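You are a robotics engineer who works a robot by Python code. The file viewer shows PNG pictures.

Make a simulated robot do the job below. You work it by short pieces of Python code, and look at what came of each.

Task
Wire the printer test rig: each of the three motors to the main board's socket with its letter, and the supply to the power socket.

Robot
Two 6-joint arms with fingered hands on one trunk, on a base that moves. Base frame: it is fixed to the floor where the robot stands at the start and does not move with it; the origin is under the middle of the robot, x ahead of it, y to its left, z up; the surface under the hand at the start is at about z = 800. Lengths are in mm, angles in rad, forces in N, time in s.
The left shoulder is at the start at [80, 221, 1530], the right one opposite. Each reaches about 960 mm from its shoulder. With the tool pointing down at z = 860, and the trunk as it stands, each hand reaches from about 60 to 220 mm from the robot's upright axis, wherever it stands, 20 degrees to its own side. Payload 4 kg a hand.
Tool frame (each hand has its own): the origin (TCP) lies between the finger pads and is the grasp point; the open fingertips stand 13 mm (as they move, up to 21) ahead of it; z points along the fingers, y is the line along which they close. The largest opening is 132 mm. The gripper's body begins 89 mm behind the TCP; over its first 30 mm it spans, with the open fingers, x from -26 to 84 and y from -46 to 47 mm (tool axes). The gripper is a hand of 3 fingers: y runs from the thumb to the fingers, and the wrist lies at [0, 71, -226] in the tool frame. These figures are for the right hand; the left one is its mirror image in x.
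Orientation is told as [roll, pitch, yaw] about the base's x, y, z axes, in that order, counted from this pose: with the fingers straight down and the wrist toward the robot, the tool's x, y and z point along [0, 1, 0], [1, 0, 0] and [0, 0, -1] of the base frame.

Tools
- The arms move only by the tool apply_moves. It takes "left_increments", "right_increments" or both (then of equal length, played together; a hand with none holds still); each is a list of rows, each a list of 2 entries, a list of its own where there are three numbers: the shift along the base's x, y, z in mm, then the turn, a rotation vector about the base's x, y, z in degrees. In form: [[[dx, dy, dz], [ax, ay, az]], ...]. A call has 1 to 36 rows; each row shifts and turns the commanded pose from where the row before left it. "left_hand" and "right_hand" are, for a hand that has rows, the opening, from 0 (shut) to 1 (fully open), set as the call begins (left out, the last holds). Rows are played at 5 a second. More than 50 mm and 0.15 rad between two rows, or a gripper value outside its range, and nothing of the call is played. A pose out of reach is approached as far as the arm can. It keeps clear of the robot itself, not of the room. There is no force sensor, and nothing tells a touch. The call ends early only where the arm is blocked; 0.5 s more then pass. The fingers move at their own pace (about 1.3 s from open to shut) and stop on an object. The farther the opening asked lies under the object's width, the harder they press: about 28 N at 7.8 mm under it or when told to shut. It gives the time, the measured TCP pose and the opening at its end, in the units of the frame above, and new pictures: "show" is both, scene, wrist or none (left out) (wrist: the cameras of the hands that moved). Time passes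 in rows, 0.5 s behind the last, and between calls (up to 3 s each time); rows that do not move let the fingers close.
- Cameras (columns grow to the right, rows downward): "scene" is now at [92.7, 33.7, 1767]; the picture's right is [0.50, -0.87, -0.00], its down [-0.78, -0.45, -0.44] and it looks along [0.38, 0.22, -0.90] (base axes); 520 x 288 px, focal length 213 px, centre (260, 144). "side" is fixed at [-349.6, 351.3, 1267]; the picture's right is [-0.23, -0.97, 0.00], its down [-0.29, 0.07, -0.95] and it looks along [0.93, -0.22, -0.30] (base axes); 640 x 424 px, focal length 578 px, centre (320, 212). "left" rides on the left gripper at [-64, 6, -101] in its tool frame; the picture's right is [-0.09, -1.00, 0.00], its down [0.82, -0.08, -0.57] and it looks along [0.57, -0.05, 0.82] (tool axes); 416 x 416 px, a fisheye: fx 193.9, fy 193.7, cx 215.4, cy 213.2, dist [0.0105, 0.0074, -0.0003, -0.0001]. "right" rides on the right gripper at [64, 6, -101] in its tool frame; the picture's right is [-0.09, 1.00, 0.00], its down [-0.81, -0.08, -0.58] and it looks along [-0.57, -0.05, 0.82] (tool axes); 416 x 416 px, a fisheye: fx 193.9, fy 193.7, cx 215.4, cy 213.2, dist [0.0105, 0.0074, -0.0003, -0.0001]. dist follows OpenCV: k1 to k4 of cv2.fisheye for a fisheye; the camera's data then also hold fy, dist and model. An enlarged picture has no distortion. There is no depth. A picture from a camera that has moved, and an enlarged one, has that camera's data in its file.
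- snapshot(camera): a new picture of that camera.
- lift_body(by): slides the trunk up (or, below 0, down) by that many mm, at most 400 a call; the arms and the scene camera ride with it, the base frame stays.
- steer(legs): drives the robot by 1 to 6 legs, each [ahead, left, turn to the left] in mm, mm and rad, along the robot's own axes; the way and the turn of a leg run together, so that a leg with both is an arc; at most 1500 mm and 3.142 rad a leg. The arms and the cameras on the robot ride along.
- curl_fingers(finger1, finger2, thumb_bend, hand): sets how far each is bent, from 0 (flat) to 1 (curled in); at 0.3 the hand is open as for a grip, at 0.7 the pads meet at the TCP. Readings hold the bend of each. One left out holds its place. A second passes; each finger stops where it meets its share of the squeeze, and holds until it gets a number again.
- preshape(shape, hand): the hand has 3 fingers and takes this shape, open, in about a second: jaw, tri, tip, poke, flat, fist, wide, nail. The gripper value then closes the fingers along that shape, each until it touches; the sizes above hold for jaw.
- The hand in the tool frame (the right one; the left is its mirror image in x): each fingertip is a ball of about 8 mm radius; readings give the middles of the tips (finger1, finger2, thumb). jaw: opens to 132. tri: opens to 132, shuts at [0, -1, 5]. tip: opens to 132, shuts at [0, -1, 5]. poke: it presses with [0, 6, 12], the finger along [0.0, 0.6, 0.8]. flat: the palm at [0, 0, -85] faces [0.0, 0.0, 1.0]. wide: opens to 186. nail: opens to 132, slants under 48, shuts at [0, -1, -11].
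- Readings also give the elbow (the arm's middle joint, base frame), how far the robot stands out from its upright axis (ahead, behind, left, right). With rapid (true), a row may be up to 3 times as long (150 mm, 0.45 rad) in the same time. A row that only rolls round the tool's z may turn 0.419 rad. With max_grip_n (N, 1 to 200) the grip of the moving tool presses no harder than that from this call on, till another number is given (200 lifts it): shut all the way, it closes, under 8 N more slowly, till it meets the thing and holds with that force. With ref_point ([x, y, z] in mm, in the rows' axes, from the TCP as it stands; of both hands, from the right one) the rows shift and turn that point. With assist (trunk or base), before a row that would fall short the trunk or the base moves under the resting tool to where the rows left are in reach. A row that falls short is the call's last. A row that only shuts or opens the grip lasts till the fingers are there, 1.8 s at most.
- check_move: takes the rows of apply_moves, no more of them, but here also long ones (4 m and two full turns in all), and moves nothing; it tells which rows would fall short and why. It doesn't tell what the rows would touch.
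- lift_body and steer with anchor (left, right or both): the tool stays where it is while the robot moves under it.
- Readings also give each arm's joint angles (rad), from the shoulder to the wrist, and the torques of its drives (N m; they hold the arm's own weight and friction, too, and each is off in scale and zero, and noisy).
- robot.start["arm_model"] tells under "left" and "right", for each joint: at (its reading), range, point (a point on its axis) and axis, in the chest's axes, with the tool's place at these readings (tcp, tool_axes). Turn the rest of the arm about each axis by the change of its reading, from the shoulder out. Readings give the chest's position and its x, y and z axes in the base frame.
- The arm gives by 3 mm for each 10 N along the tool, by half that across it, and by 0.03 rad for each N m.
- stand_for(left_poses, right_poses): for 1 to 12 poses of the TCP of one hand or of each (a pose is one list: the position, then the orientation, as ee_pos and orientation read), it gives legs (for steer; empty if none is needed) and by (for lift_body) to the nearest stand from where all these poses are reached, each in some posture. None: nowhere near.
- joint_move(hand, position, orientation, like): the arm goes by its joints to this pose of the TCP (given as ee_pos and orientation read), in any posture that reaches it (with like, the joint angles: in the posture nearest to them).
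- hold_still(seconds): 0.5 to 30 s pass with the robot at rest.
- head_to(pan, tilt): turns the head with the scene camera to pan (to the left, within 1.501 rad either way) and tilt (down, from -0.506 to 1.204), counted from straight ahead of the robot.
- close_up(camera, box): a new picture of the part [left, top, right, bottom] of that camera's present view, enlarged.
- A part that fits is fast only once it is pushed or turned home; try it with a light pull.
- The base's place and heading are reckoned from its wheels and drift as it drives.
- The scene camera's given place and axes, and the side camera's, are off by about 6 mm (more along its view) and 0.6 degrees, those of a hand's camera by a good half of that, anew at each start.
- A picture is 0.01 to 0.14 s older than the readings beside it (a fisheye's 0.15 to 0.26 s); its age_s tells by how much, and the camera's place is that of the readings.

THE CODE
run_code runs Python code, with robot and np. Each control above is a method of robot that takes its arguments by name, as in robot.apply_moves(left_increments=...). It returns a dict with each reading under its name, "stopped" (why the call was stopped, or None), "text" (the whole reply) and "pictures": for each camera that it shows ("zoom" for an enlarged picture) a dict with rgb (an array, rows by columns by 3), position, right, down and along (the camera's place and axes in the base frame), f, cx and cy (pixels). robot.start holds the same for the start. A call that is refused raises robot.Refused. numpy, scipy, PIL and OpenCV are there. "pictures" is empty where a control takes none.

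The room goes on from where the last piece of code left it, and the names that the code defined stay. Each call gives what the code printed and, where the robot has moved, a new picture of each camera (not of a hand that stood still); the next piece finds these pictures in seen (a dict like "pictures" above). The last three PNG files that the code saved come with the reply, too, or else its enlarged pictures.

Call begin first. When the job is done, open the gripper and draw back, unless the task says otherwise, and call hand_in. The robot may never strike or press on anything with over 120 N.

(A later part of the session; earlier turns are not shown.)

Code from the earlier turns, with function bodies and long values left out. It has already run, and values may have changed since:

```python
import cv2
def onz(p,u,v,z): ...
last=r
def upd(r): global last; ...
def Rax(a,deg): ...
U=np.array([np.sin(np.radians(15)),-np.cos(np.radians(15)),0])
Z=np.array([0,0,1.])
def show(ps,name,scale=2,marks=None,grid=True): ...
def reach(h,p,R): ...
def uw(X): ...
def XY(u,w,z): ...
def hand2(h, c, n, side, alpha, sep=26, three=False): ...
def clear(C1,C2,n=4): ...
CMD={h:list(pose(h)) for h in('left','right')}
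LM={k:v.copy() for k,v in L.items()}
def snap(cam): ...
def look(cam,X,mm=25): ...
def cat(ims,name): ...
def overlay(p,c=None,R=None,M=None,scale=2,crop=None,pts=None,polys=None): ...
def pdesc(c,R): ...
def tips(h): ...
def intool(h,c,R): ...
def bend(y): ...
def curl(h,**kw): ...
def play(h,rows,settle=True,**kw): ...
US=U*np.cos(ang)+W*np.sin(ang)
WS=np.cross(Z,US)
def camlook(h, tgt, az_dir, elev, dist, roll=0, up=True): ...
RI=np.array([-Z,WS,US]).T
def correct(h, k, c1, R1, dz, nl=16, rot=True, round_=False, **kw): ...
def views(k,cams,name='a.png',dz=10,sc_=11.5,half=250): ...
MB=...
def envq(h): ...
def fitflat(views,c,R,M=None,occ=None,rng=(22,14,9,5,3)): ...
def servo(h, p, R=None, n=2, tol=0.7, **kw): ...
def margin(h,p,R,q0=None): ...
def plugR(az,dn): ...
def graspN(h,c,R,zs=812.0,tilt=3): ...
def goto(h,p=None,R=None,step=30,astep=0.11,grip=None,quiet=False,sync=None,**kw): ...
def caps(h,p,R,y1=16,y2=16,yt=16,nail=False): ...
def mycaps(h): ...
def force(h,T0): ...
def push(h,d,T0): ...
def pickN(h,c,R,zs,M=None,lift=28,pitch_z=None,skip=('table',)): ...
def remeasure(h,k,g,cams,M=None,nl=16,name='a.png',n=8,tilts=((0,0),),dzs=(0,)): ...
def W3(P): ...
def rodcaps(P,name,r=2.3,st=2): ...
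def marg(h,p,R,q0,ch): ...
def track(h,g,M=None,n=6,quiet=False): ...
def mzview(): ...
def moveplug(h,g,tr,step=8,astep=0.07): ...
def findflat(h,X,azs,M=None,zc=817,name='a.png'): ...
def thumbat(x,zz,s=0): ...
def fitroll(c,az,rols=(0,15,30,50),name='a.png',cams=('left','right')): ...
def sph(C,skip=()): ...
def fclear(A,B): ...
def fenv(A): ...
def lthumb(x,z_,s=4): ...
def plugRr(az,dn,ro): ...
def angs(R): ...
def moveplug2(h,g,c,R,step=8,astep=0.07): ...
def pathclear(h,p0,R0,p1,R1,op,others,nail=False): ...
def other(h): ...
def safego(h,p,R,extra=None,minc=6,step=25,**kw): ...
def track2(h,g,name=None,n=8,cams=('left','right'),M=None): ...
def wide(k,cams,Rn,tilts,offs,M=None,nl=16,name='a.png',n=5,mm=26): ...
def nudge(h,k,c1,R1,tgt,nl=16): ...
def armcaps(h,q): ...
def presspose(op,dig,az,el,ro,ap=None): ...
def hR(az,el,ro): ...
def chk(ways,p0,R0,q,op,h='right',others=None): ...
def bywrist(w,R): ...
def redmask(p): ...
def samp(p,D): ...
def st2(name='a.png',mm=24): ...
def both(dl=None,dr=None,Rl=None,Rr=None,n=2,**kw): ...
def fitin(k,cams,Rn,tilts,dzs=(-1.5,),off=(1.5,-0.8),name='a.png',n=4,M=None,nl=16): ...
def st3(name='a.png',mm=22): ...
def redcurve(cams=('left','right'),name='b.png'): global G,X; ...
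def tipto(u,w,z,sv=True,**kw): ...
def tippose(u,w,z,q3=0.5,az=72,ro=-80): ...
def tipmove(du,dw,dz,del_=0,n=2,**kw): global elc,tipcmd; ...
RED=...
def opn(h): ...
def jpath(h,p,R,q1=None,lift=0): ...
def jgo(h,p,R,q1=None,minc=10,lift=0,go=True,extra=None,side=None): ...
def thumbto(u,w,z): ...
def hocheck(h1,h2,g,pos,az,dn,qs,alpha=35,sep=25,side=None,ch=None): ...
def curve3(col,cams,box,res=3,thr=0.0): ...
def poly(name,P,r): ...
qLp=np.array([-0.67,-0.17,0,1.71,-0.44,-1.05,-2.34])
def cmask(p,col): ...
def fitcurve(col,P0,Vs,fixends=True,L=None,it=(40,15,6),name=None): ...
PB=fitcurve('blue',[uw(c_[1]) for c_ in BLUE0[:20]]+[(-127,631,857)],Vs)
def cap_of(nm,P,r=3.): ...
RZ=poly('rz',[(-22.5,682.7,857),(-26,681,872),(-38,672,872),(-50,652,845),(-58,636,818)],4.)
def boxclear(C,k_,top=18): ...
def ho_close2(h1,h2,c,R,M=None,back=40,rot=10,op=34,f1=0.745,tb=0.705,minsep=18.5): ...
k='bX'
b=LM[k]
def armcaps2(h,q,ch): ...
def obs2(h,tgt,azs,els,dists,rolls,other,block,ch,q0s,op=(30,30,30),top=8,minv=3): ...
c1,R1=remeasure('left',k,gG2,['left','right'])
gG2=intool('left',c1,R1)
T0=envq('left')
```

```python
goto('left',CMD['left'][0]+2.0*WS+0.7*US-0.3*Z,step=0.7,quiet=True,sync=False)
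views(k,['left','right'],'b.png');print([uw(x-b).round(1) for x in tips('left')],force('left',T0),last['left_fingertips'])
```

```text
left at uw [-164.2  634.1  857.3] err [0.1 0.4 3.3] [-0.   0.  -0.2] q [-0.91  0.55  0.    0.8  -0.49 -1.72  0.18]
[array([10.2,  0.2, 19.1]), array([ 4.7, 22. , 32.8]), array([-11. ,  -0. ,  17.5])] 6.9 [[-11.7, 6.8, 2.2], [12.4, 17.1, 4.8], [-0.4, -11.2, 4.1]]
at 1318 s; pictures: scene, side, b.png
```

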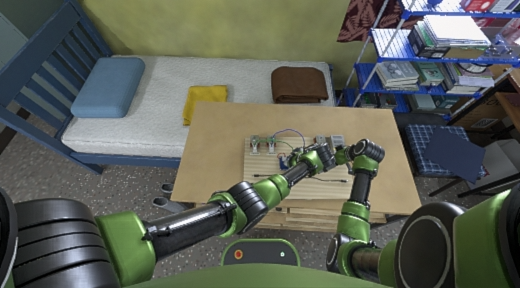

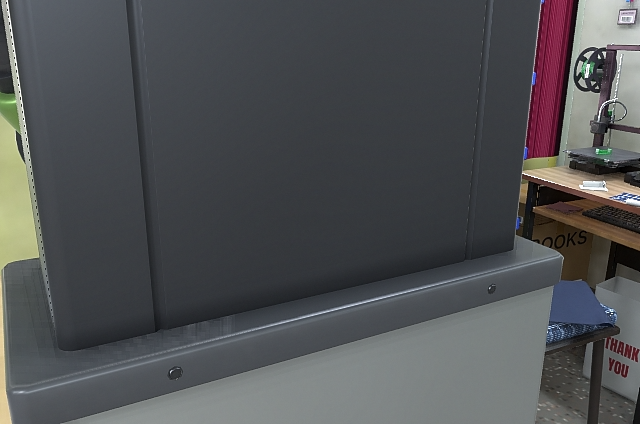

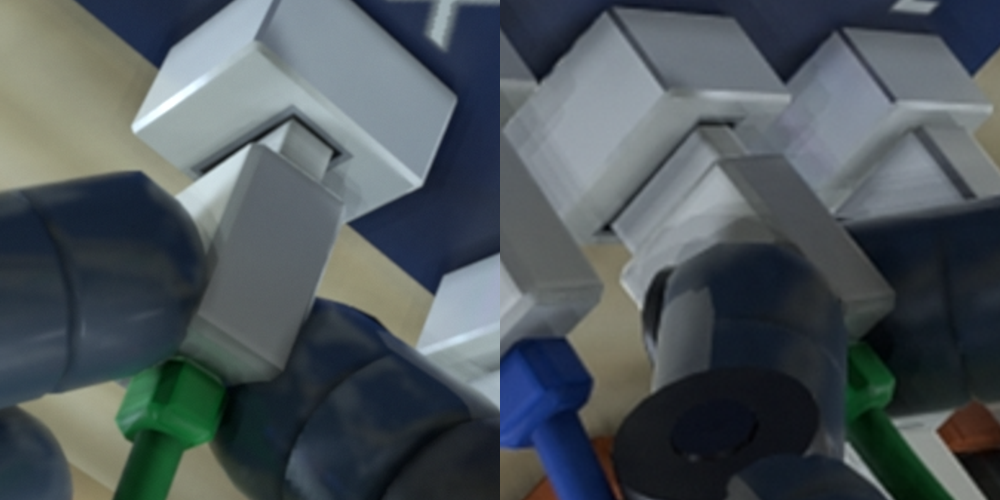

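```python
goto('left',CMD['left'][0]+0.7*WS+0.4*US-2*Z,step=1,quiet=True,sync=False)
views(k,['left','right'],'b.png');print([uw(x-b).round(1) for x in tips('left')],force('left',T0),last['left_fingertips'])
```

```text
left at uw [-162.8  634.7  856.9] err [1.  0.3 5. ] [ 0.   0.1 -0.1] q [-0.9   0.56  0.    0.78 -0.49 -1.71  0.18]
[array([11.6,  0.8, 18.7]), array([ 6. , 22.6, 32.4]), array([-8.6,  1.5, 18. ])] 8.9 [[-11.7, 6.8, 2.2], [12.4, 17.1, 4.8], [-0.1, -9.6, 4.0]]
at 1319 s; pictures: scene, side, b.png
```

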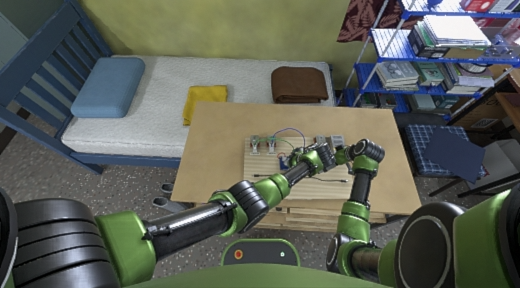

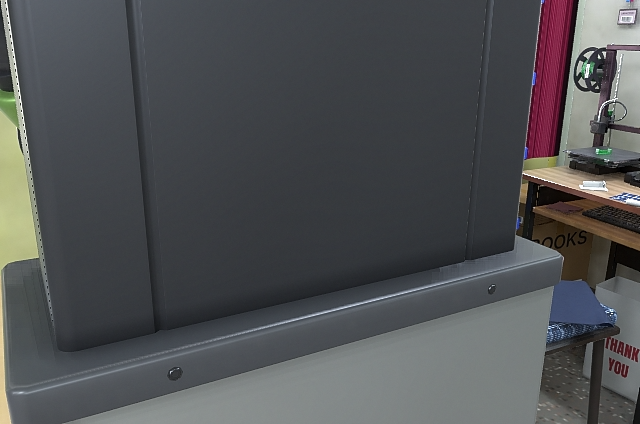

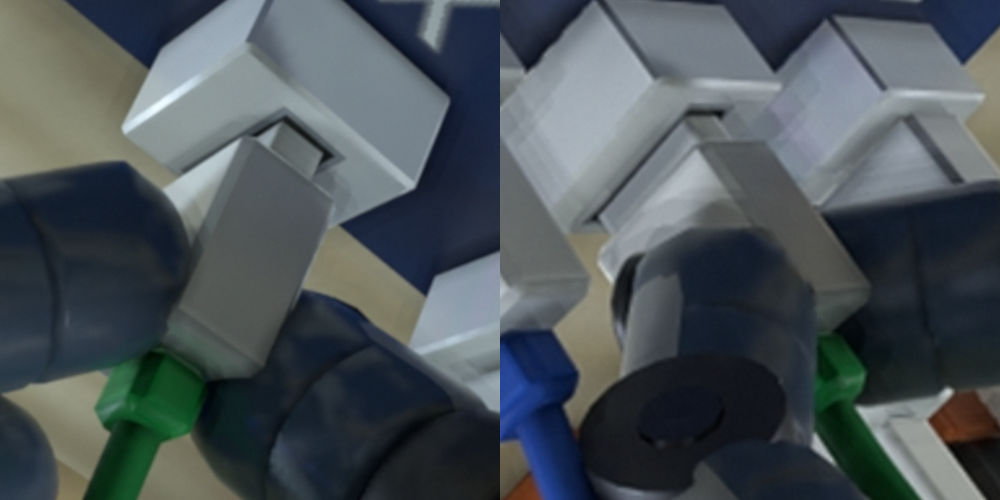

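```python
goto('left',CMD['left'][0]-0.4*US-1.8*Z,step=0.9,quiet=True,sync=False)
views(k,['left','right'],'b.png');print([uw(x-b).round(1) for x in tips('left')],force('left',T0),last['left_fingertips'])
```

```text
[array([10.4, -0.4, 14.3]), array([ 4.8, 21.5, 28. ]), array([-9.8,  0.3, 13.5])] 6.8 [[-11.7, 6.8, 2.2], [12.4, 17.1, 4.8], [-0.1, -9.6, 4.0]]
at 1321 s; pictures: scene, side, b.png
```

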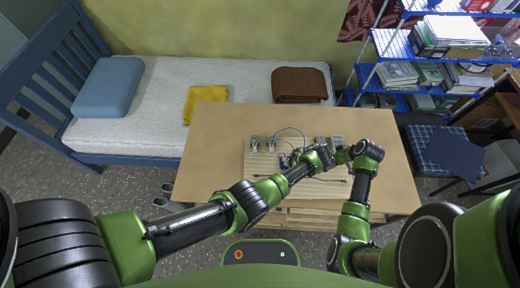

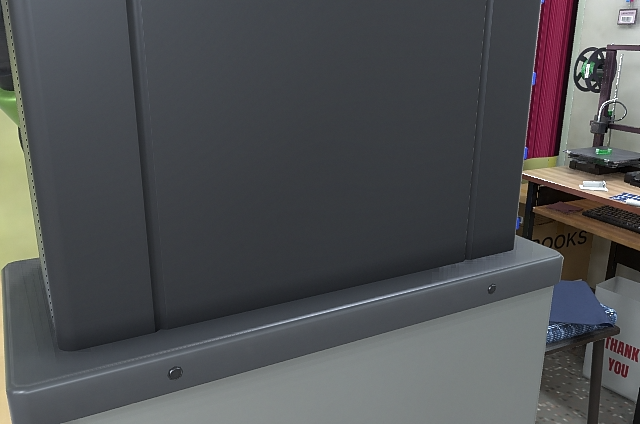

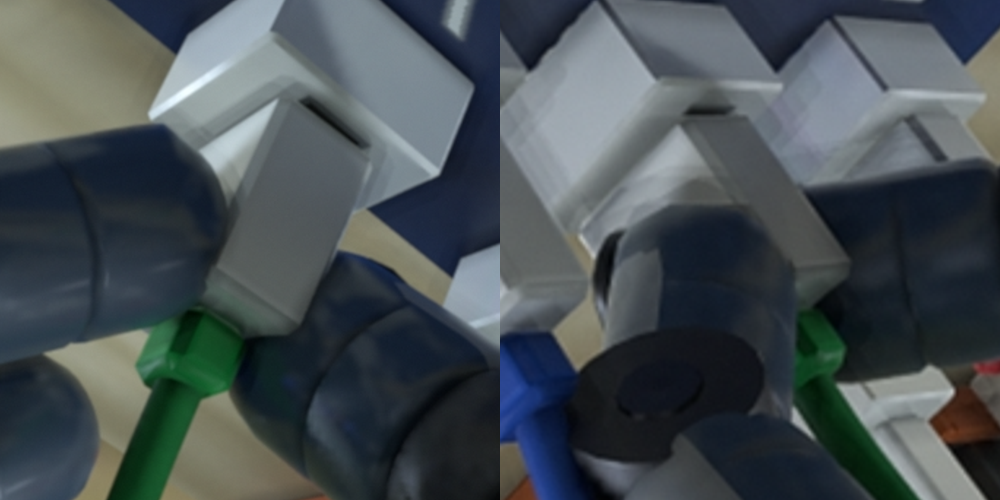

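```python
goto('left',CMD['left'][0]-0.7*WS-2.5*Z,step=0.9,quiet=True,sync=False)
views(k,['left','right'],'b.png');print([uw(x-b).round(1) for x in tips('left')],force('left',T0),last['left_fingertips'])
```

```text
left at uw [-162.8  634.1  852.2] err [1.5 0.4 4.6] [ 0.  -0.1 -0. ] q [-0.9   0.56  0.    0.75 -0.49 -1.69  0.19]
[array([11.7,  0.2, 14. ]), array([ 6.1, 22. , 27.7]), array([-8.5,  0.9, 13.2])] 9.1 [[-11.7, 6.8, 2.2], [12.4, 17.1, 4.8], [-0.1, -9.6, 4.0]]
at 1323 s; pictures: scene, side, b.png
```

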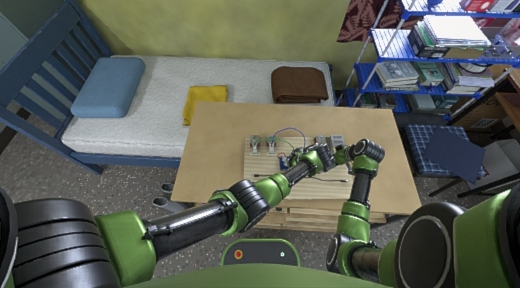

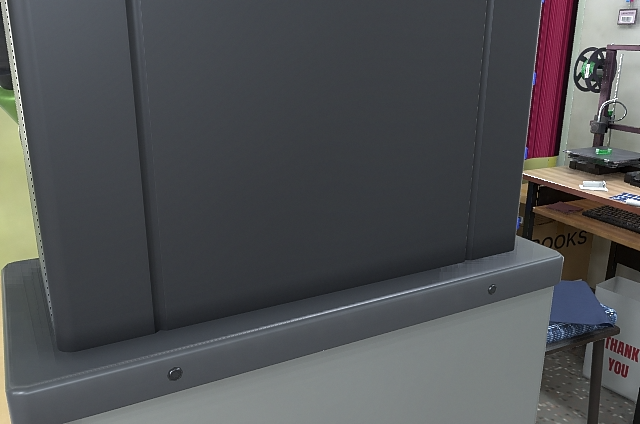

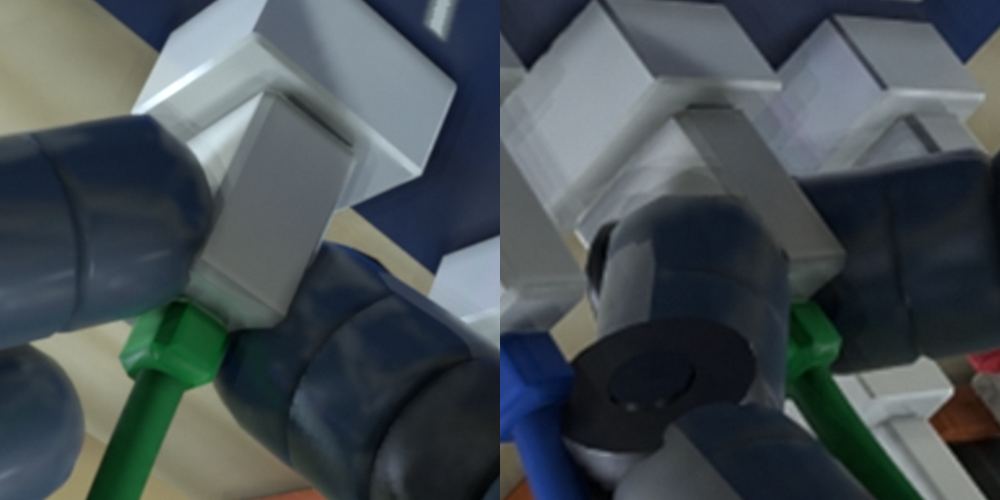

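```python
push('left',-4.5,T0)
curl('left',finger1=bend(14),thumb_bend=bend(14),finger2=bend(24));upd(robot.hold_still(seconds=0.5))
Rl=CMD['left'][1];print(uw(Rl[:,2]).round(2))
d=XY(0,-0.66,0.75)
goto('left',CMD['left'][0]+22*d,step=4,quiet=True,sync=False)
views(k,['left','right'],'b.png',dz=12)
if reach('left',CMD['left'][0]+XY(-2,-40,22),Rl)[0]: goto('left',CMD['left'][0]+XY(-2,-40,22),step=6,quiet=True,sync=False)
else: print('no reach')
show([snap('left'),snap('right')],'a.png',1.5)
views('bY',['left','right'],'c.png',dz=12)
```

```text
push -4.5 z 852.9 lag [ 1.3 -0.1  0.7] F 3.4 [-11.7, 6.8, 2.2] [-0.1, -9.6, 4.0]
left tips [[-11.7, 14.5, 4.1], [12.2, 24.0, 5.8], [-0.9, -14.2, 5.5]] [0.66, 0.6, 0.68]
[-0.04  0.61 -0.79]
at 1331 s; pictures: scene, left, side, b.png, a.png, c.png
```

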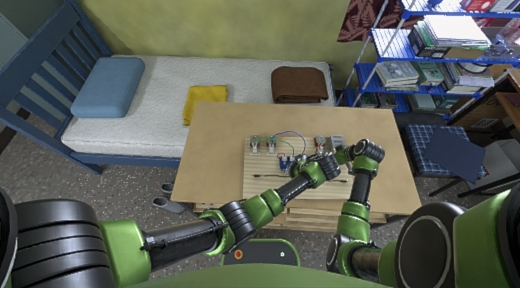

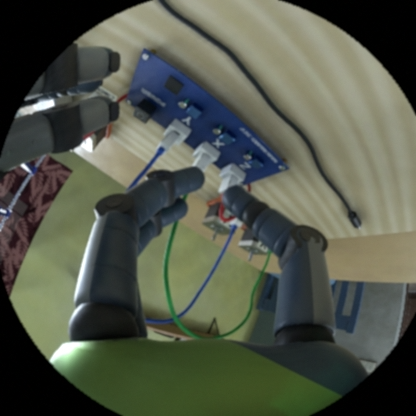

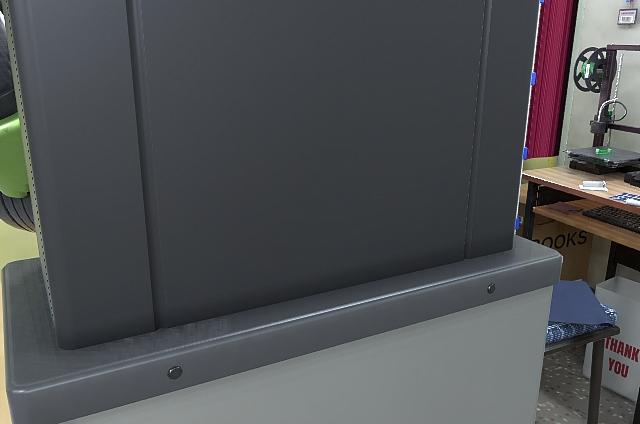

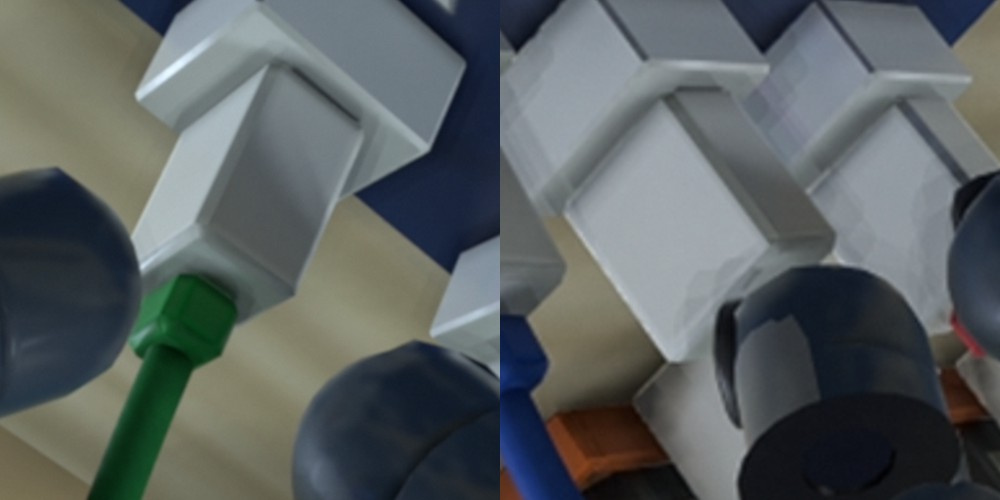

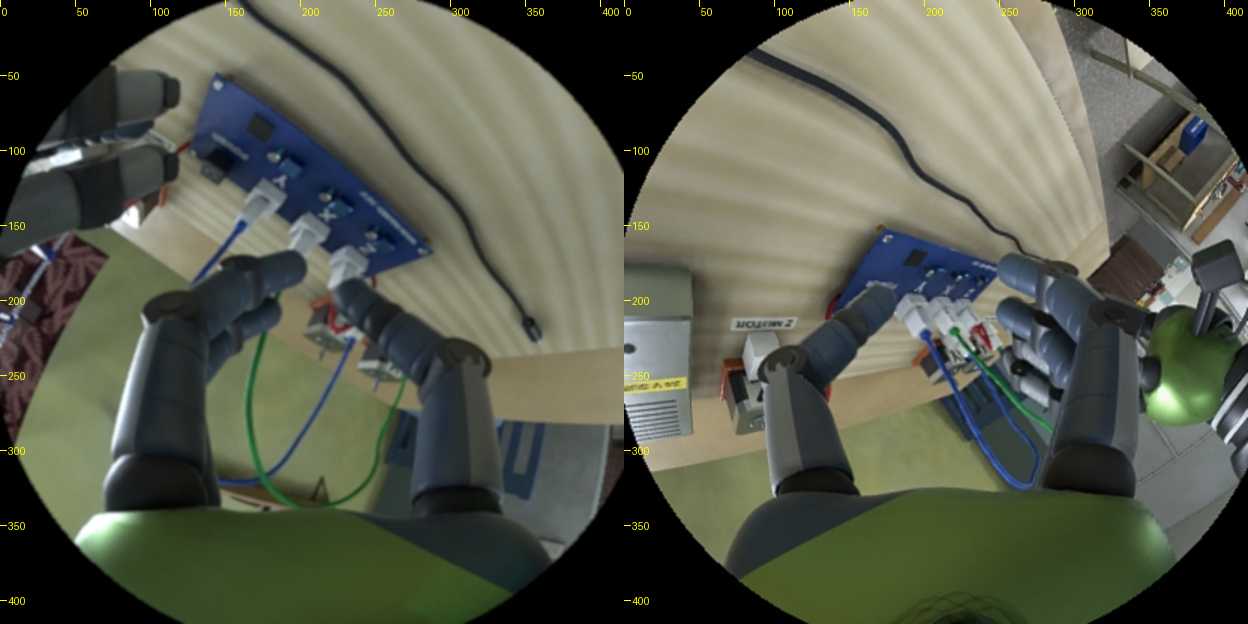

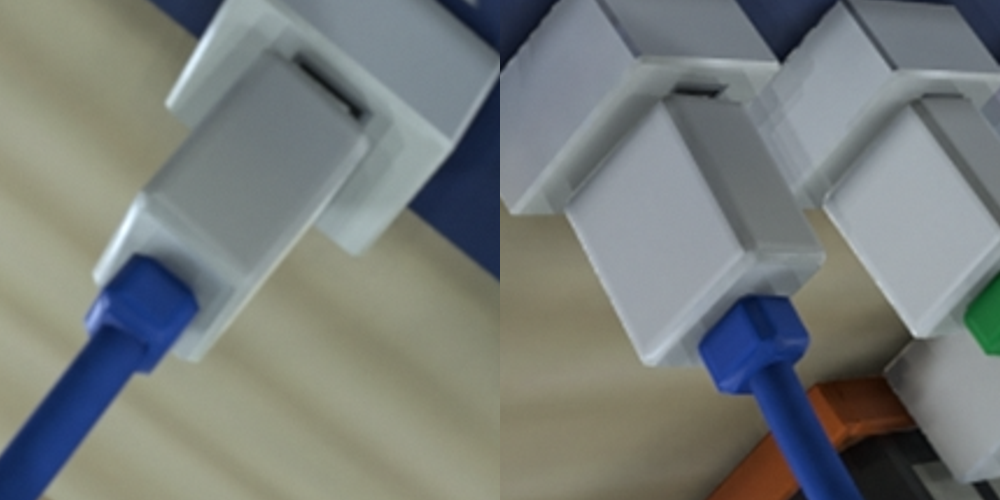

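```python
k='bY';b=LM[k]
Vs=[look('scene',XY(-220,630,900),200),snap('left'),snap('right')]
PG=fitcurve('green',[(-337,683,857),(-330,682,910),(-305,672,965),(-250,655,995),(-195,640,975),(-168,632,915),(-162,631,857)],Vs,L=365)
PB=fitcurve('blue',[uw(p) for p in PB],Vs,L=365)
cat([overlay(v,scale=1.2,pts=list(PG)+list(PB)) for v in Vs],'a.png')
PLUGS=[('plug'+k_,LM[k_]+3*Z,LM[k_]+15*Z,9.) for k_ in('bX','bY','mY','mX','mZ')]
BLUE=cap_of('blue',PB)+cap_of('g',PG)+RED+PLUGS+RZ
c1,R1=fitin(k,['left','right'],RI,[(0,-5),(4,-5),(-4,-5)],dzs=(-6.3,),off=(0,0),name='b.png');top=c1-9*R1[:,0];print('top',uw(top-b).round(1))
p2,R2=hand2('left',b+XY(0,1,21.5),-Z,-WS,38,21)
NB=[c_ for c_ in BLUE if not c_[0].startswith('blue') and c_[0]!='plugbY']
print(margin('left',p2,R2),margin('left',p2-7*Z,R2)[0],clear(caps('left',p2,R2,16,35,16),NB,2),clear(caps('left',p2,R2,16,35,16),cap_of('blue',PB),2),clear(caps('left',p2,R2,16,35,16),mycaps('right'),1))
```

```text
green len 340.0 [[-337, 683, 857], [-329, 688, 890], [-318, 681, 921], [-303, 666, 947], [-279, 658, 966], [-247, 656, 965], [-215, 647, 964], [-188, 632, 958], [-171, 626, 935], [-166, 630, 904], [-163, 633, 873]]
blue len 343.0 [[-256, 686, 857], [-256, 692, 892], [-254, 694, 924], [-249, 688, 950], [-233, 681, 971], [-207, 682, 984], [-176, 675, 980], [-146, 661, 966], [-125, 647, 943], [-121, 641, 909], [-124, 636, 874]]
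tip du 1.21 dw 1.81 dz -7.24 | tilt u -5.9 w -0.9 yaw 0.4 (172, 0.48, 0.81, 0.66)
tip du 1.20 dw 1.78 dz -7.24 | tilt u -5.9 w -1.0 yaw 0.5 (171, 0.48, 0.81, 0.66)
tip du 0.47 dw 0.05 dz -5.78 | tilt u 2.2 w -6.2 yaw 3.6 (86, 0.78, 0.63, 0.29)
top [ 3.8  2.2 17.6]
(0.37, array([-0.933,  0.64 ,  0.   ,  0.647, -0.477, -1.64 ,  0.214])) 0.4 [(2.9, 't2', 'plugbX'), (5.9, 't1', 'plugbX')] [(5.2, 't2', 'blue20'), (7.1, 'f12', 'blue20')] [(-1.6, 'cam', 'f11')]
at 1331 s; pictures: a.png, b.png
```

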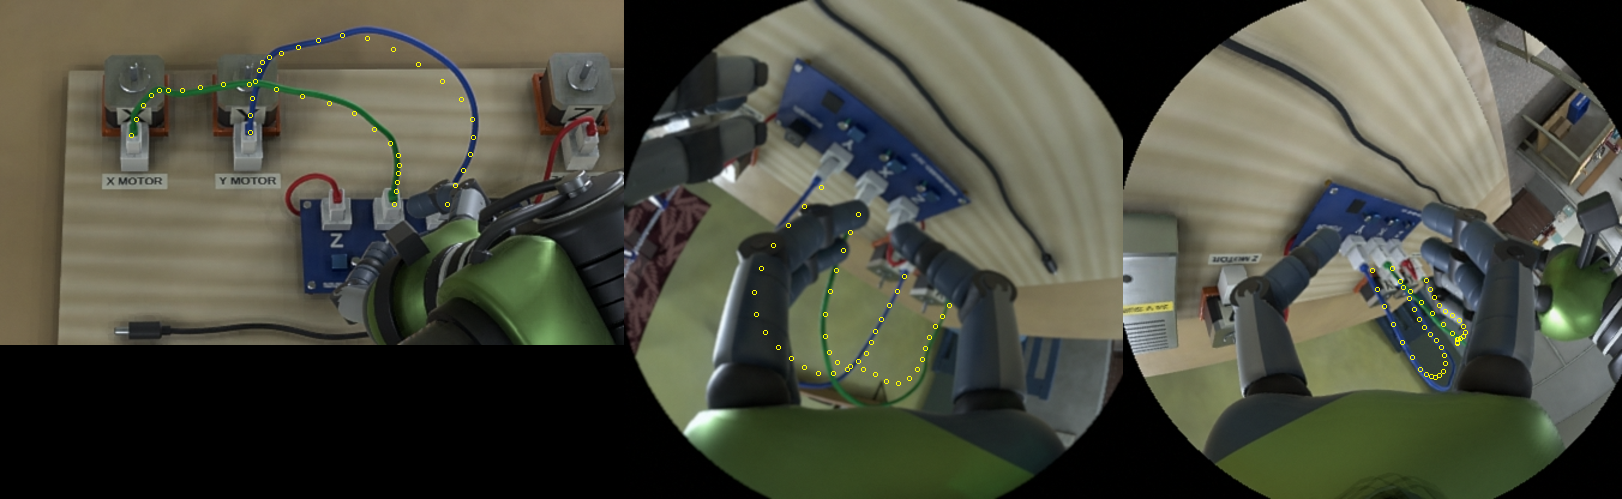

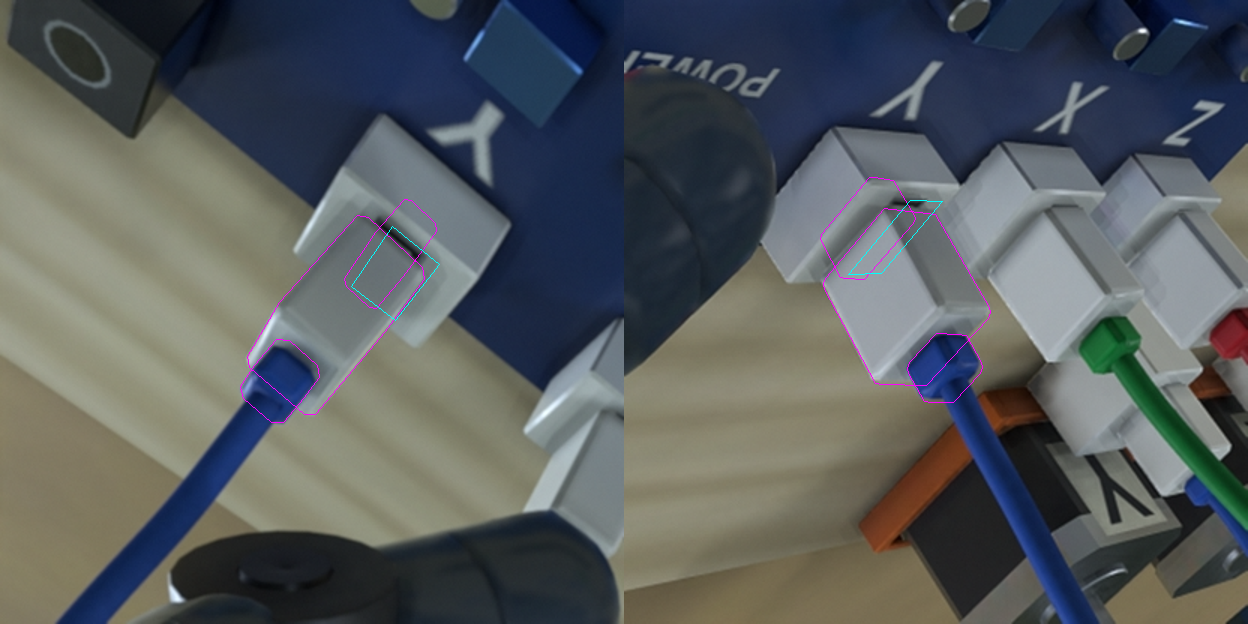

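```python
pO,RO=camlook('right',b+4*Z,Rax(Z,-25)@U,22,265,30);safego('right',pO,RO,minc=5)
p2,R2=hand2('left',b+XY(3,1.5,22),-Z,-WS,38,21)
curl('left',finger1=bend(17),thumb_bend=bend(15),finger2=bend(36));upd(robot.hold_still(seconds=0.5))
d=XY(0,-0.75,0.66)
if safego('left',p2+50*d,R2,minc=4,step=8) and safego('left',p2+20*d,R2,minc=1.5,step=6):
    print(pathclear('left',*CMD['left'],p2,R2,opn('left')[0],[BLUE]))
    servo('left',p2,R2,step=4)
views(k,['left','right'],'a.png',dz=14);print([uw(x-b).round(1) for x in tips('left')])
```

```text
clear 29.3 [42.3, 49.4]
left tips [[-11.9, 18.1, 5.5], [11.8, 35.9, 6.7], [-0.6, -17.3, 5.1]] [0.64, 0.53, 0.66]
  clear 45.2 [51.3, 12.2]
  clear 22.1 [45.4, 7.9]
(8.2, [-1.9])
left servo at [-127.1  633.3  861. ] err [-1.  -0.4 -0.5] q [-0.94  0.64  0.    0.65 -0.48 -1.64  0.22]
[array([20.7,  6.3, 24.3]), array([22. , 29.5, 42.5]), array([-14.8,  -2.6,  17.9])]
at 1342 s; pictures: scene, right, left, side, a.png
```

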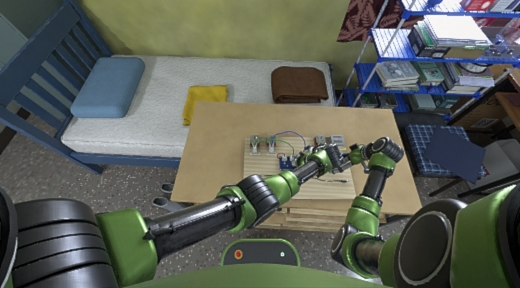

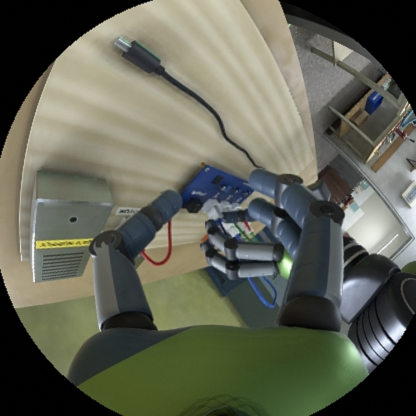

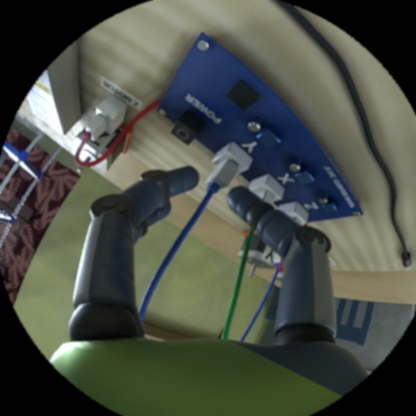

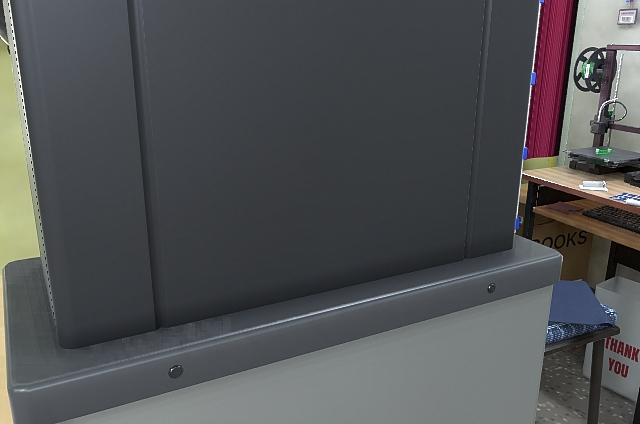

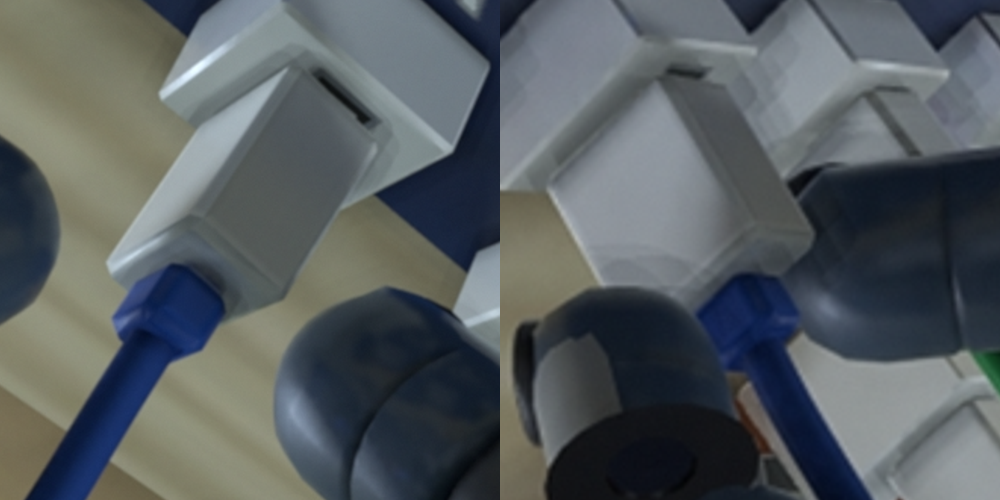

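```python
goto('left',CMD['left'][0]+1.0*Z,quiet=True,sync=False)
curl('left',finger1=0.67,thumb_bend=0.67);curl('left',finger1=0.72,thumb_bend=0.71);upd(robot.hold_still(seconds=0.5))
T0=envq('left');print([uw(x-b).round(1) for x in tips('left')])
goto('left',CMD['left'][0]-1.8*US-0.8*WS-3*Z,step=1,quiet=True,sync=False)
views(k,['left','right'],'b.png',dz=12);print([uw(x-b).round(1) for x in tips('left')],force('left',T0))
push('left',3,T0);views(k,['left','right'],'a.png',dz=12);print([uw(x-b).round(1) for x in tips('left')])
```

```text
left tips [[-12.5, 12.9, 5.3], [11.6, 36.0, 5.4], [0.1, -13.6, 3.6]] [0.67, 0.53, 0.68]
left tips [[-11.7, 6.5, 4.1], [11.6, 36.0, 5.4], [-0.3, -6.5, 2.6]] [0.71, 0.53, 0.71]
[array([12.8,  0.1, 21.8]), array([23.8, 29.2, 42.9]), array([-4.3,  0.8, 24.3])]
[array([12. ,  1. , 21.1]), array([21.4, 29.8, 40.6]), array([-8.2,  0.2, 22.5])] 1.5
left at uw [-125.8  633.4  860.6] err [1.3 0.7 3.8] [ 0.1 -0.4 -0.1] q [-0.94  0.65  0.    0.64 -0.48 -1.63  0.23]
  push 3 z 860.6 lag [1.3 0.7 3.8] F 14.9 [-11.6, 5.3, 4.8] [0.0, -10.4, 5.1]
[array([11.3,  0.4, 20.1]), array([23.3, 29.4, 42.3]), array([-8.2,  1.1, 20.2])]
at 1350 s; pictures: scene, left, side, b.png, a.png
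```

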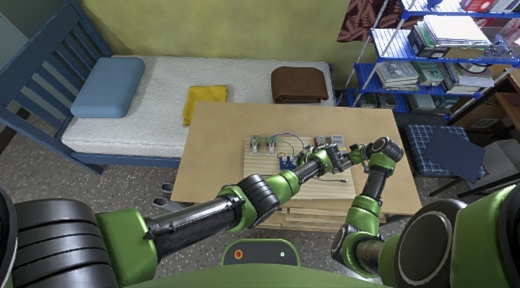

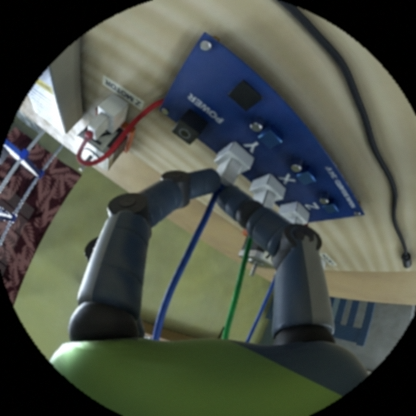

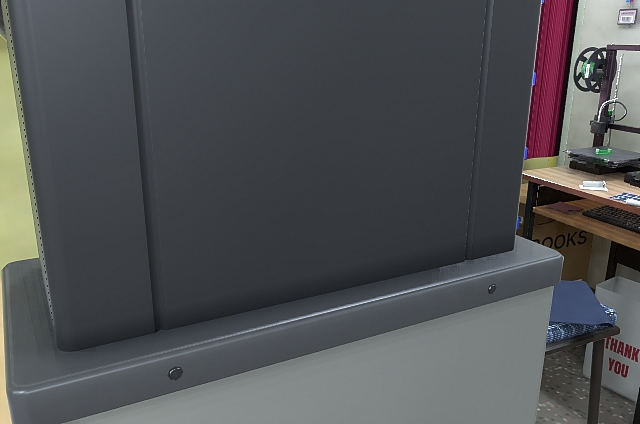

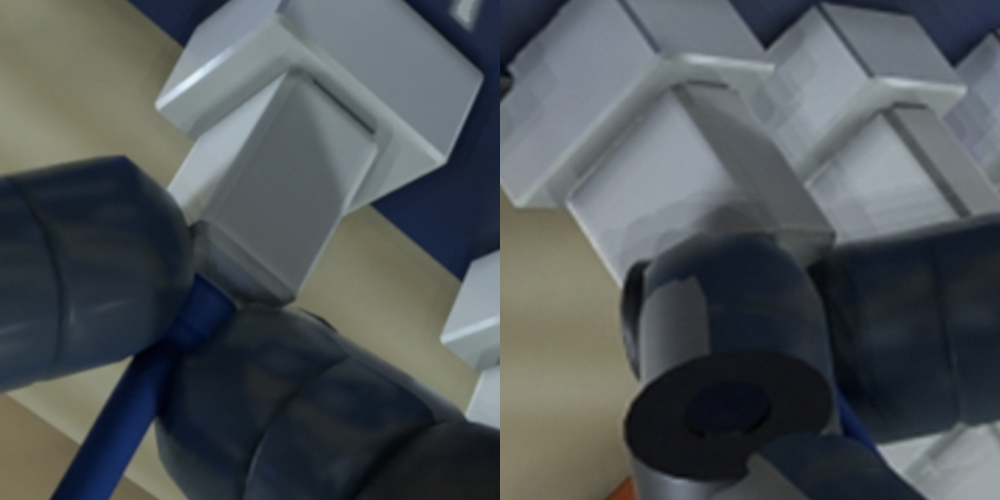

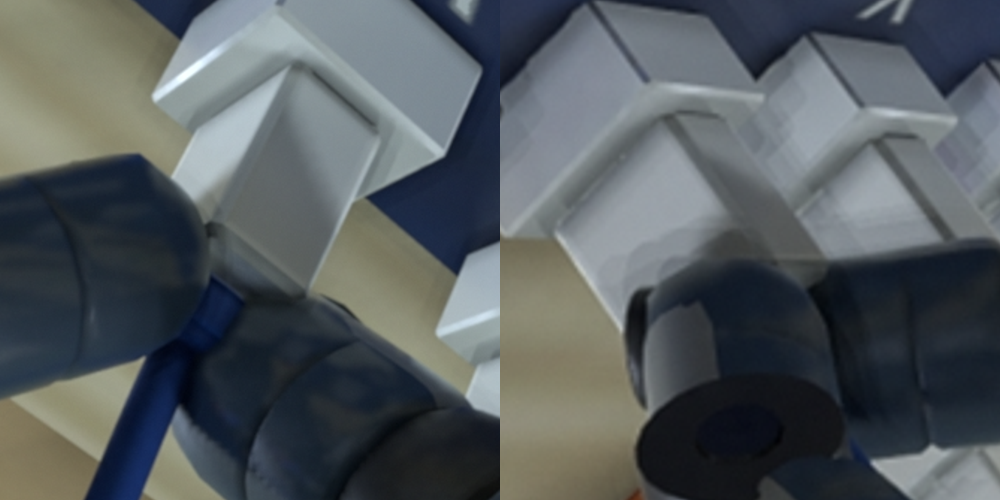

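```python
push('left',-4,T0)
curl('left',finger1=bend(16),thumb_bend=bend(14));upd(robot.hold_still(seconds=0.5))
Rl=CMD['left'][1]
goto('left',CMD['left'][0]+22*XY(0,-0.75,0.66),step=4,quiet=True,sync=False)
views(k,['left','right'],'b.png',dz=12)
safego('left',CMD['left'][0]+XY(-5,-45,20),Rl,minc=0,step=8)
show([snap('left'),snap('right')],'a.png',1.5)
```

```text
push -4 z 860.2 lag [-0.1 -1.  -0.6] F 0.6 [-11.8, 7.6, 2.6] [-0.2, -6.0, 2.0]
left tips [[-12.1, 16.4, 5.0], [11.6, 36.0, 5.4], [-0.1, -15.0, 4.2]] [0.65, 0.53, 0.67]
  clear 32.7 [49.7, 7.1]
at 1358 s; pictures: scene, left, side, b.png, a.png
```

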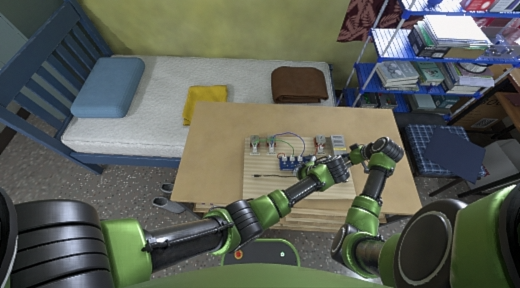

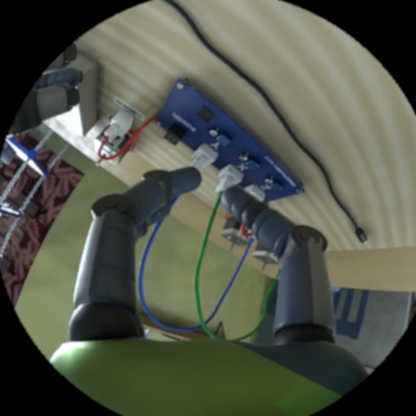

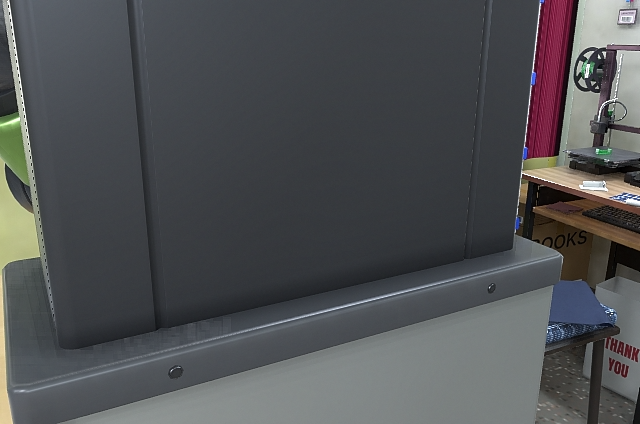

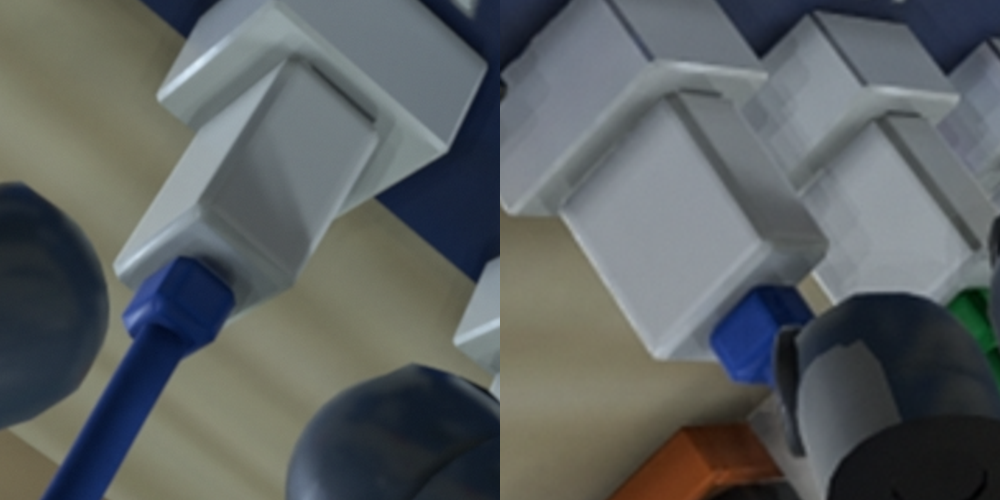

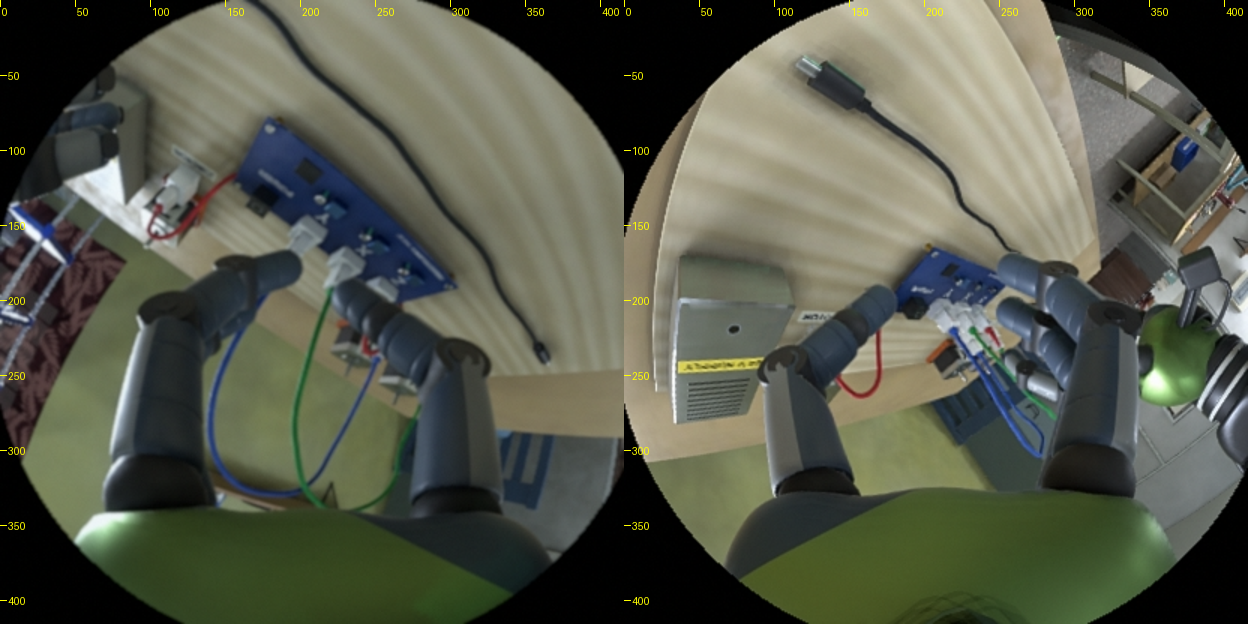

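```python
PG2=PG+np.sin(np.linspace(0,np.pi,len(PG)))[:,None]**3*18*Z;PB2=PB+np.sin(np.linspace(0,np.pi,len(PB)))[:,None]**3*15*Z
BLUE=cap_of('blue',PB2,4.)+cap_of('g',PG2,4.)+RED+PLUGS+RZ
print([np.round([V.min(0),V.max(0)],1).tolist() for V in MB])
curl('left',finger1=bend(20),finger2=bend(20),thumb_bend=bend(20))
pg,Rg=graspN('left',XY(-325,552,817),plugR(180,0));qg=margin('left',pg+XY(0,-15,80),Rg,qLp)[1]
ok=False
for lf in (20,40,60):
    ok=jgo('left',pg+XY(0,-15,80),Rg,qg,lift=lf)
    if ok: break
if ok:
    upd(robot.preshape(shape='nail',hand='left'))
    play('left',[[[0,0,0],[0,0,0]]]*4,left_hand=23/132);print(last['left_fingertips'])
    safego('left',pg+XY(-6,0,48),Rg)
    z=look('left',XY(-325,552,817),30);show([z],'b.png',1.6)
```

```text
[[[-11.1, -5.8, -5.8], [11.1, 5.8, 5.8]], [[10.5, -2.5, -2.5], [20.1, 2.5, 2.5]], [[-17.0, -3.1, -3.1], [-10.5, 3.1, 3.1]]]
left tips [[-12.0, 20.8, 5.1], [12.2, 21.2, 4.8], [0.5, -21.9, 4.5]] [0.62, 0.62, 0.62]
jgo 46 env/hand/cables/arm [40. 50. 35. 42.] margin 0.17 q [-0.61 -0.07  0.    1.81 -0.38 -1.22 -2.49]
left at uw [-327.1  533.3  889.9] err [-2.1 -2.6 -0.6] [-0.2  0.1  0.3] q [-0.62 -0.07  0.    1.82 -0.38 -1.22 -2.48]
left at [-327.1  533.3  889.9] [-0.62 -0.07  0.    1.82 -0.38 -1.22 -2.48]
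[[-11.7, 20.0, -10.7], [12.0, 18.4, -11.4], [-0.3, -21.2, -12.3]]
  clear 49.1 [99.0, 58.1]
at 1376 s; pictures: scene, left, side, b.png
```

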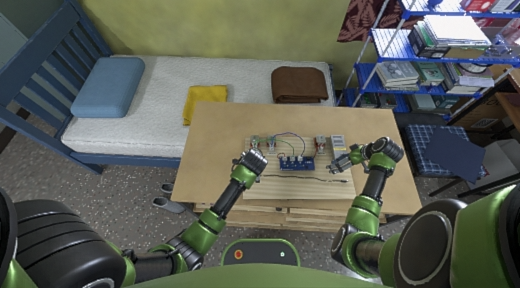

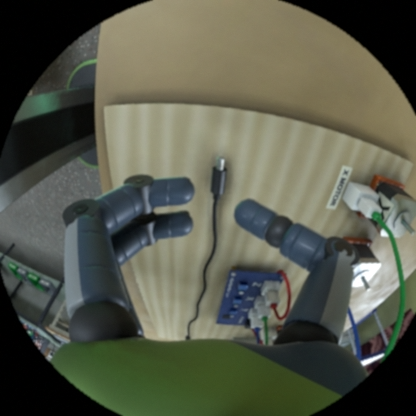

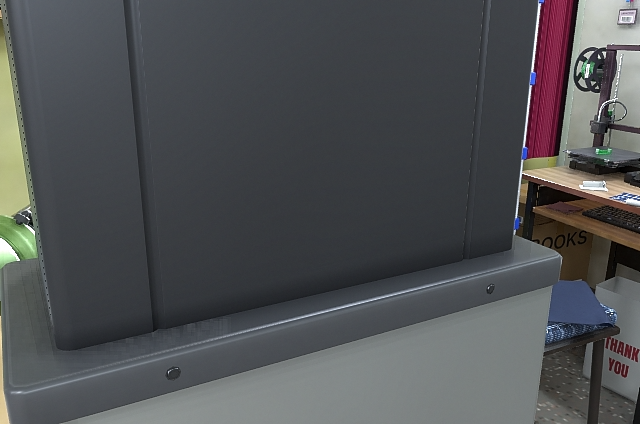

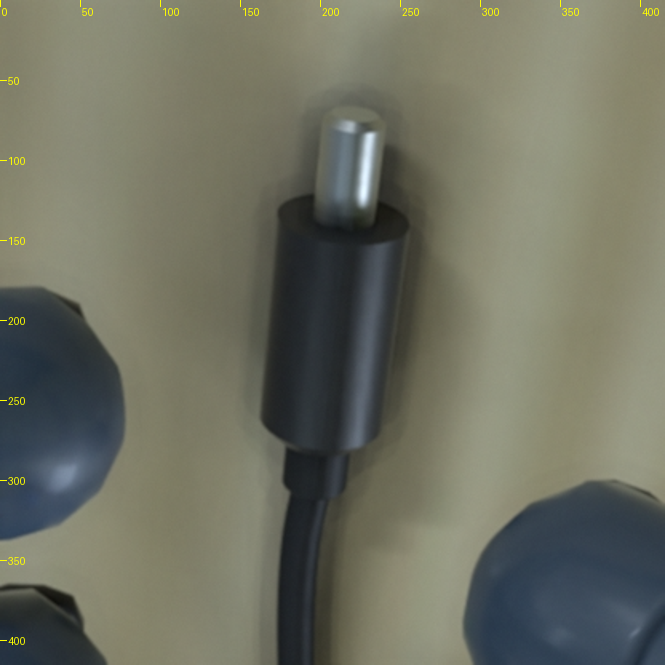

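```python
def findB(h,X,azs,zc=817.8,name='a.png'):
    z=look(h,X,30);im=z['rgb'].astype(float);m=(im.max(2)<62)&(im[...,2]-im[...,0]<16)
    n,lab,stt,cen=cv2.connectedComponentsWithStats(cv2.morphologyEx(m.astype(np.uint8),cv2.MORPH_OPEN,np.ones((25,25))))
    i=1+np.argmin(np.linalg.norm(cen[1:]-208,axis=1));c0=onz(z,cen[i][0],cen[i][1],zc);best=None
    for az in azs:
        r=fitflat([z],c0,plugR(az,0),MB,occ=mycaps(h))
        if best is None or r[2][2]*r[2][0]>best[2][2]*best[2][0]: best=r
    c0,R0p,qf=best;print(pdesc(c0,R0p),qf)
    cat([overlay(z,c0,R0p,MB,scale=1.5)],name);return c0,R0p
cB,RB=findB('left',XY(-327,552,817.8),(175,182))
```

```text
c [-327.   551.7  817.8] n [-1.    -0.018  0.   ] a [ 0.018 -1.     0.   ] b [0. 0. 1.] (146, 0.5, 0.79)
at 1376 s; pictures: a.png
```

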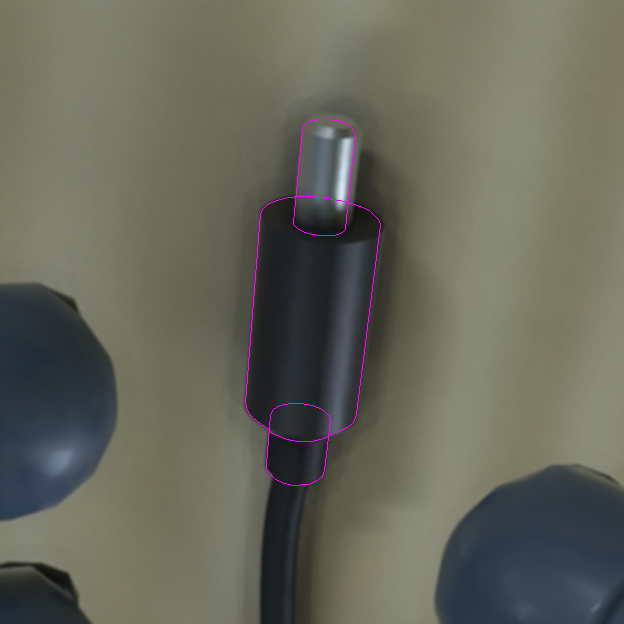

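```python
gB=pickN('left',cB,RB,812.0,M=MB);gN=gB
```

```text
env [(1.1, 't2', 'base'), (2.2, 'f22', 'base'), (2.3, 'f12', 'base')]
left servo at [-327.2  551.2  815.8] err [-0.3  0.5  0.4] q [-0.6  -0.03  0.    1.56 -0.42 -1.01 -2.4 ]
c [-326.8  552.6  817.8] n [-1.    -0.012  0.   ] a [ 0.012 -1.     0.   ] b [0. 0. 1.] (154, 0.65, 0.68)
  z 811.9 lag 0.1 F 0.2
  z 812.2 lag 1.6 F 2.3
  z 810.6 lag 1.1 F 3.9
tips [array([11.3, 20.2,  4.5]), array([-12.4,  18.4,   5.2]), array([ -0.5, -19.9,   3.7])]
held c [-328.5  550.5  846.6] n [-0.998  0.066  0.009] a [-0.066 -0.997  0.033] b [0.011 0.032 0.999] (112, 0.48, 0.84, 0.64) [-2.4 -0.3 -9.6] [[-12.2, 10.7, -11.1], [11.8, 11.5, -11.2], [-0.6, -11.8, -12.5]]
at 1388 s; pictures: scene, left, side, a.png
```

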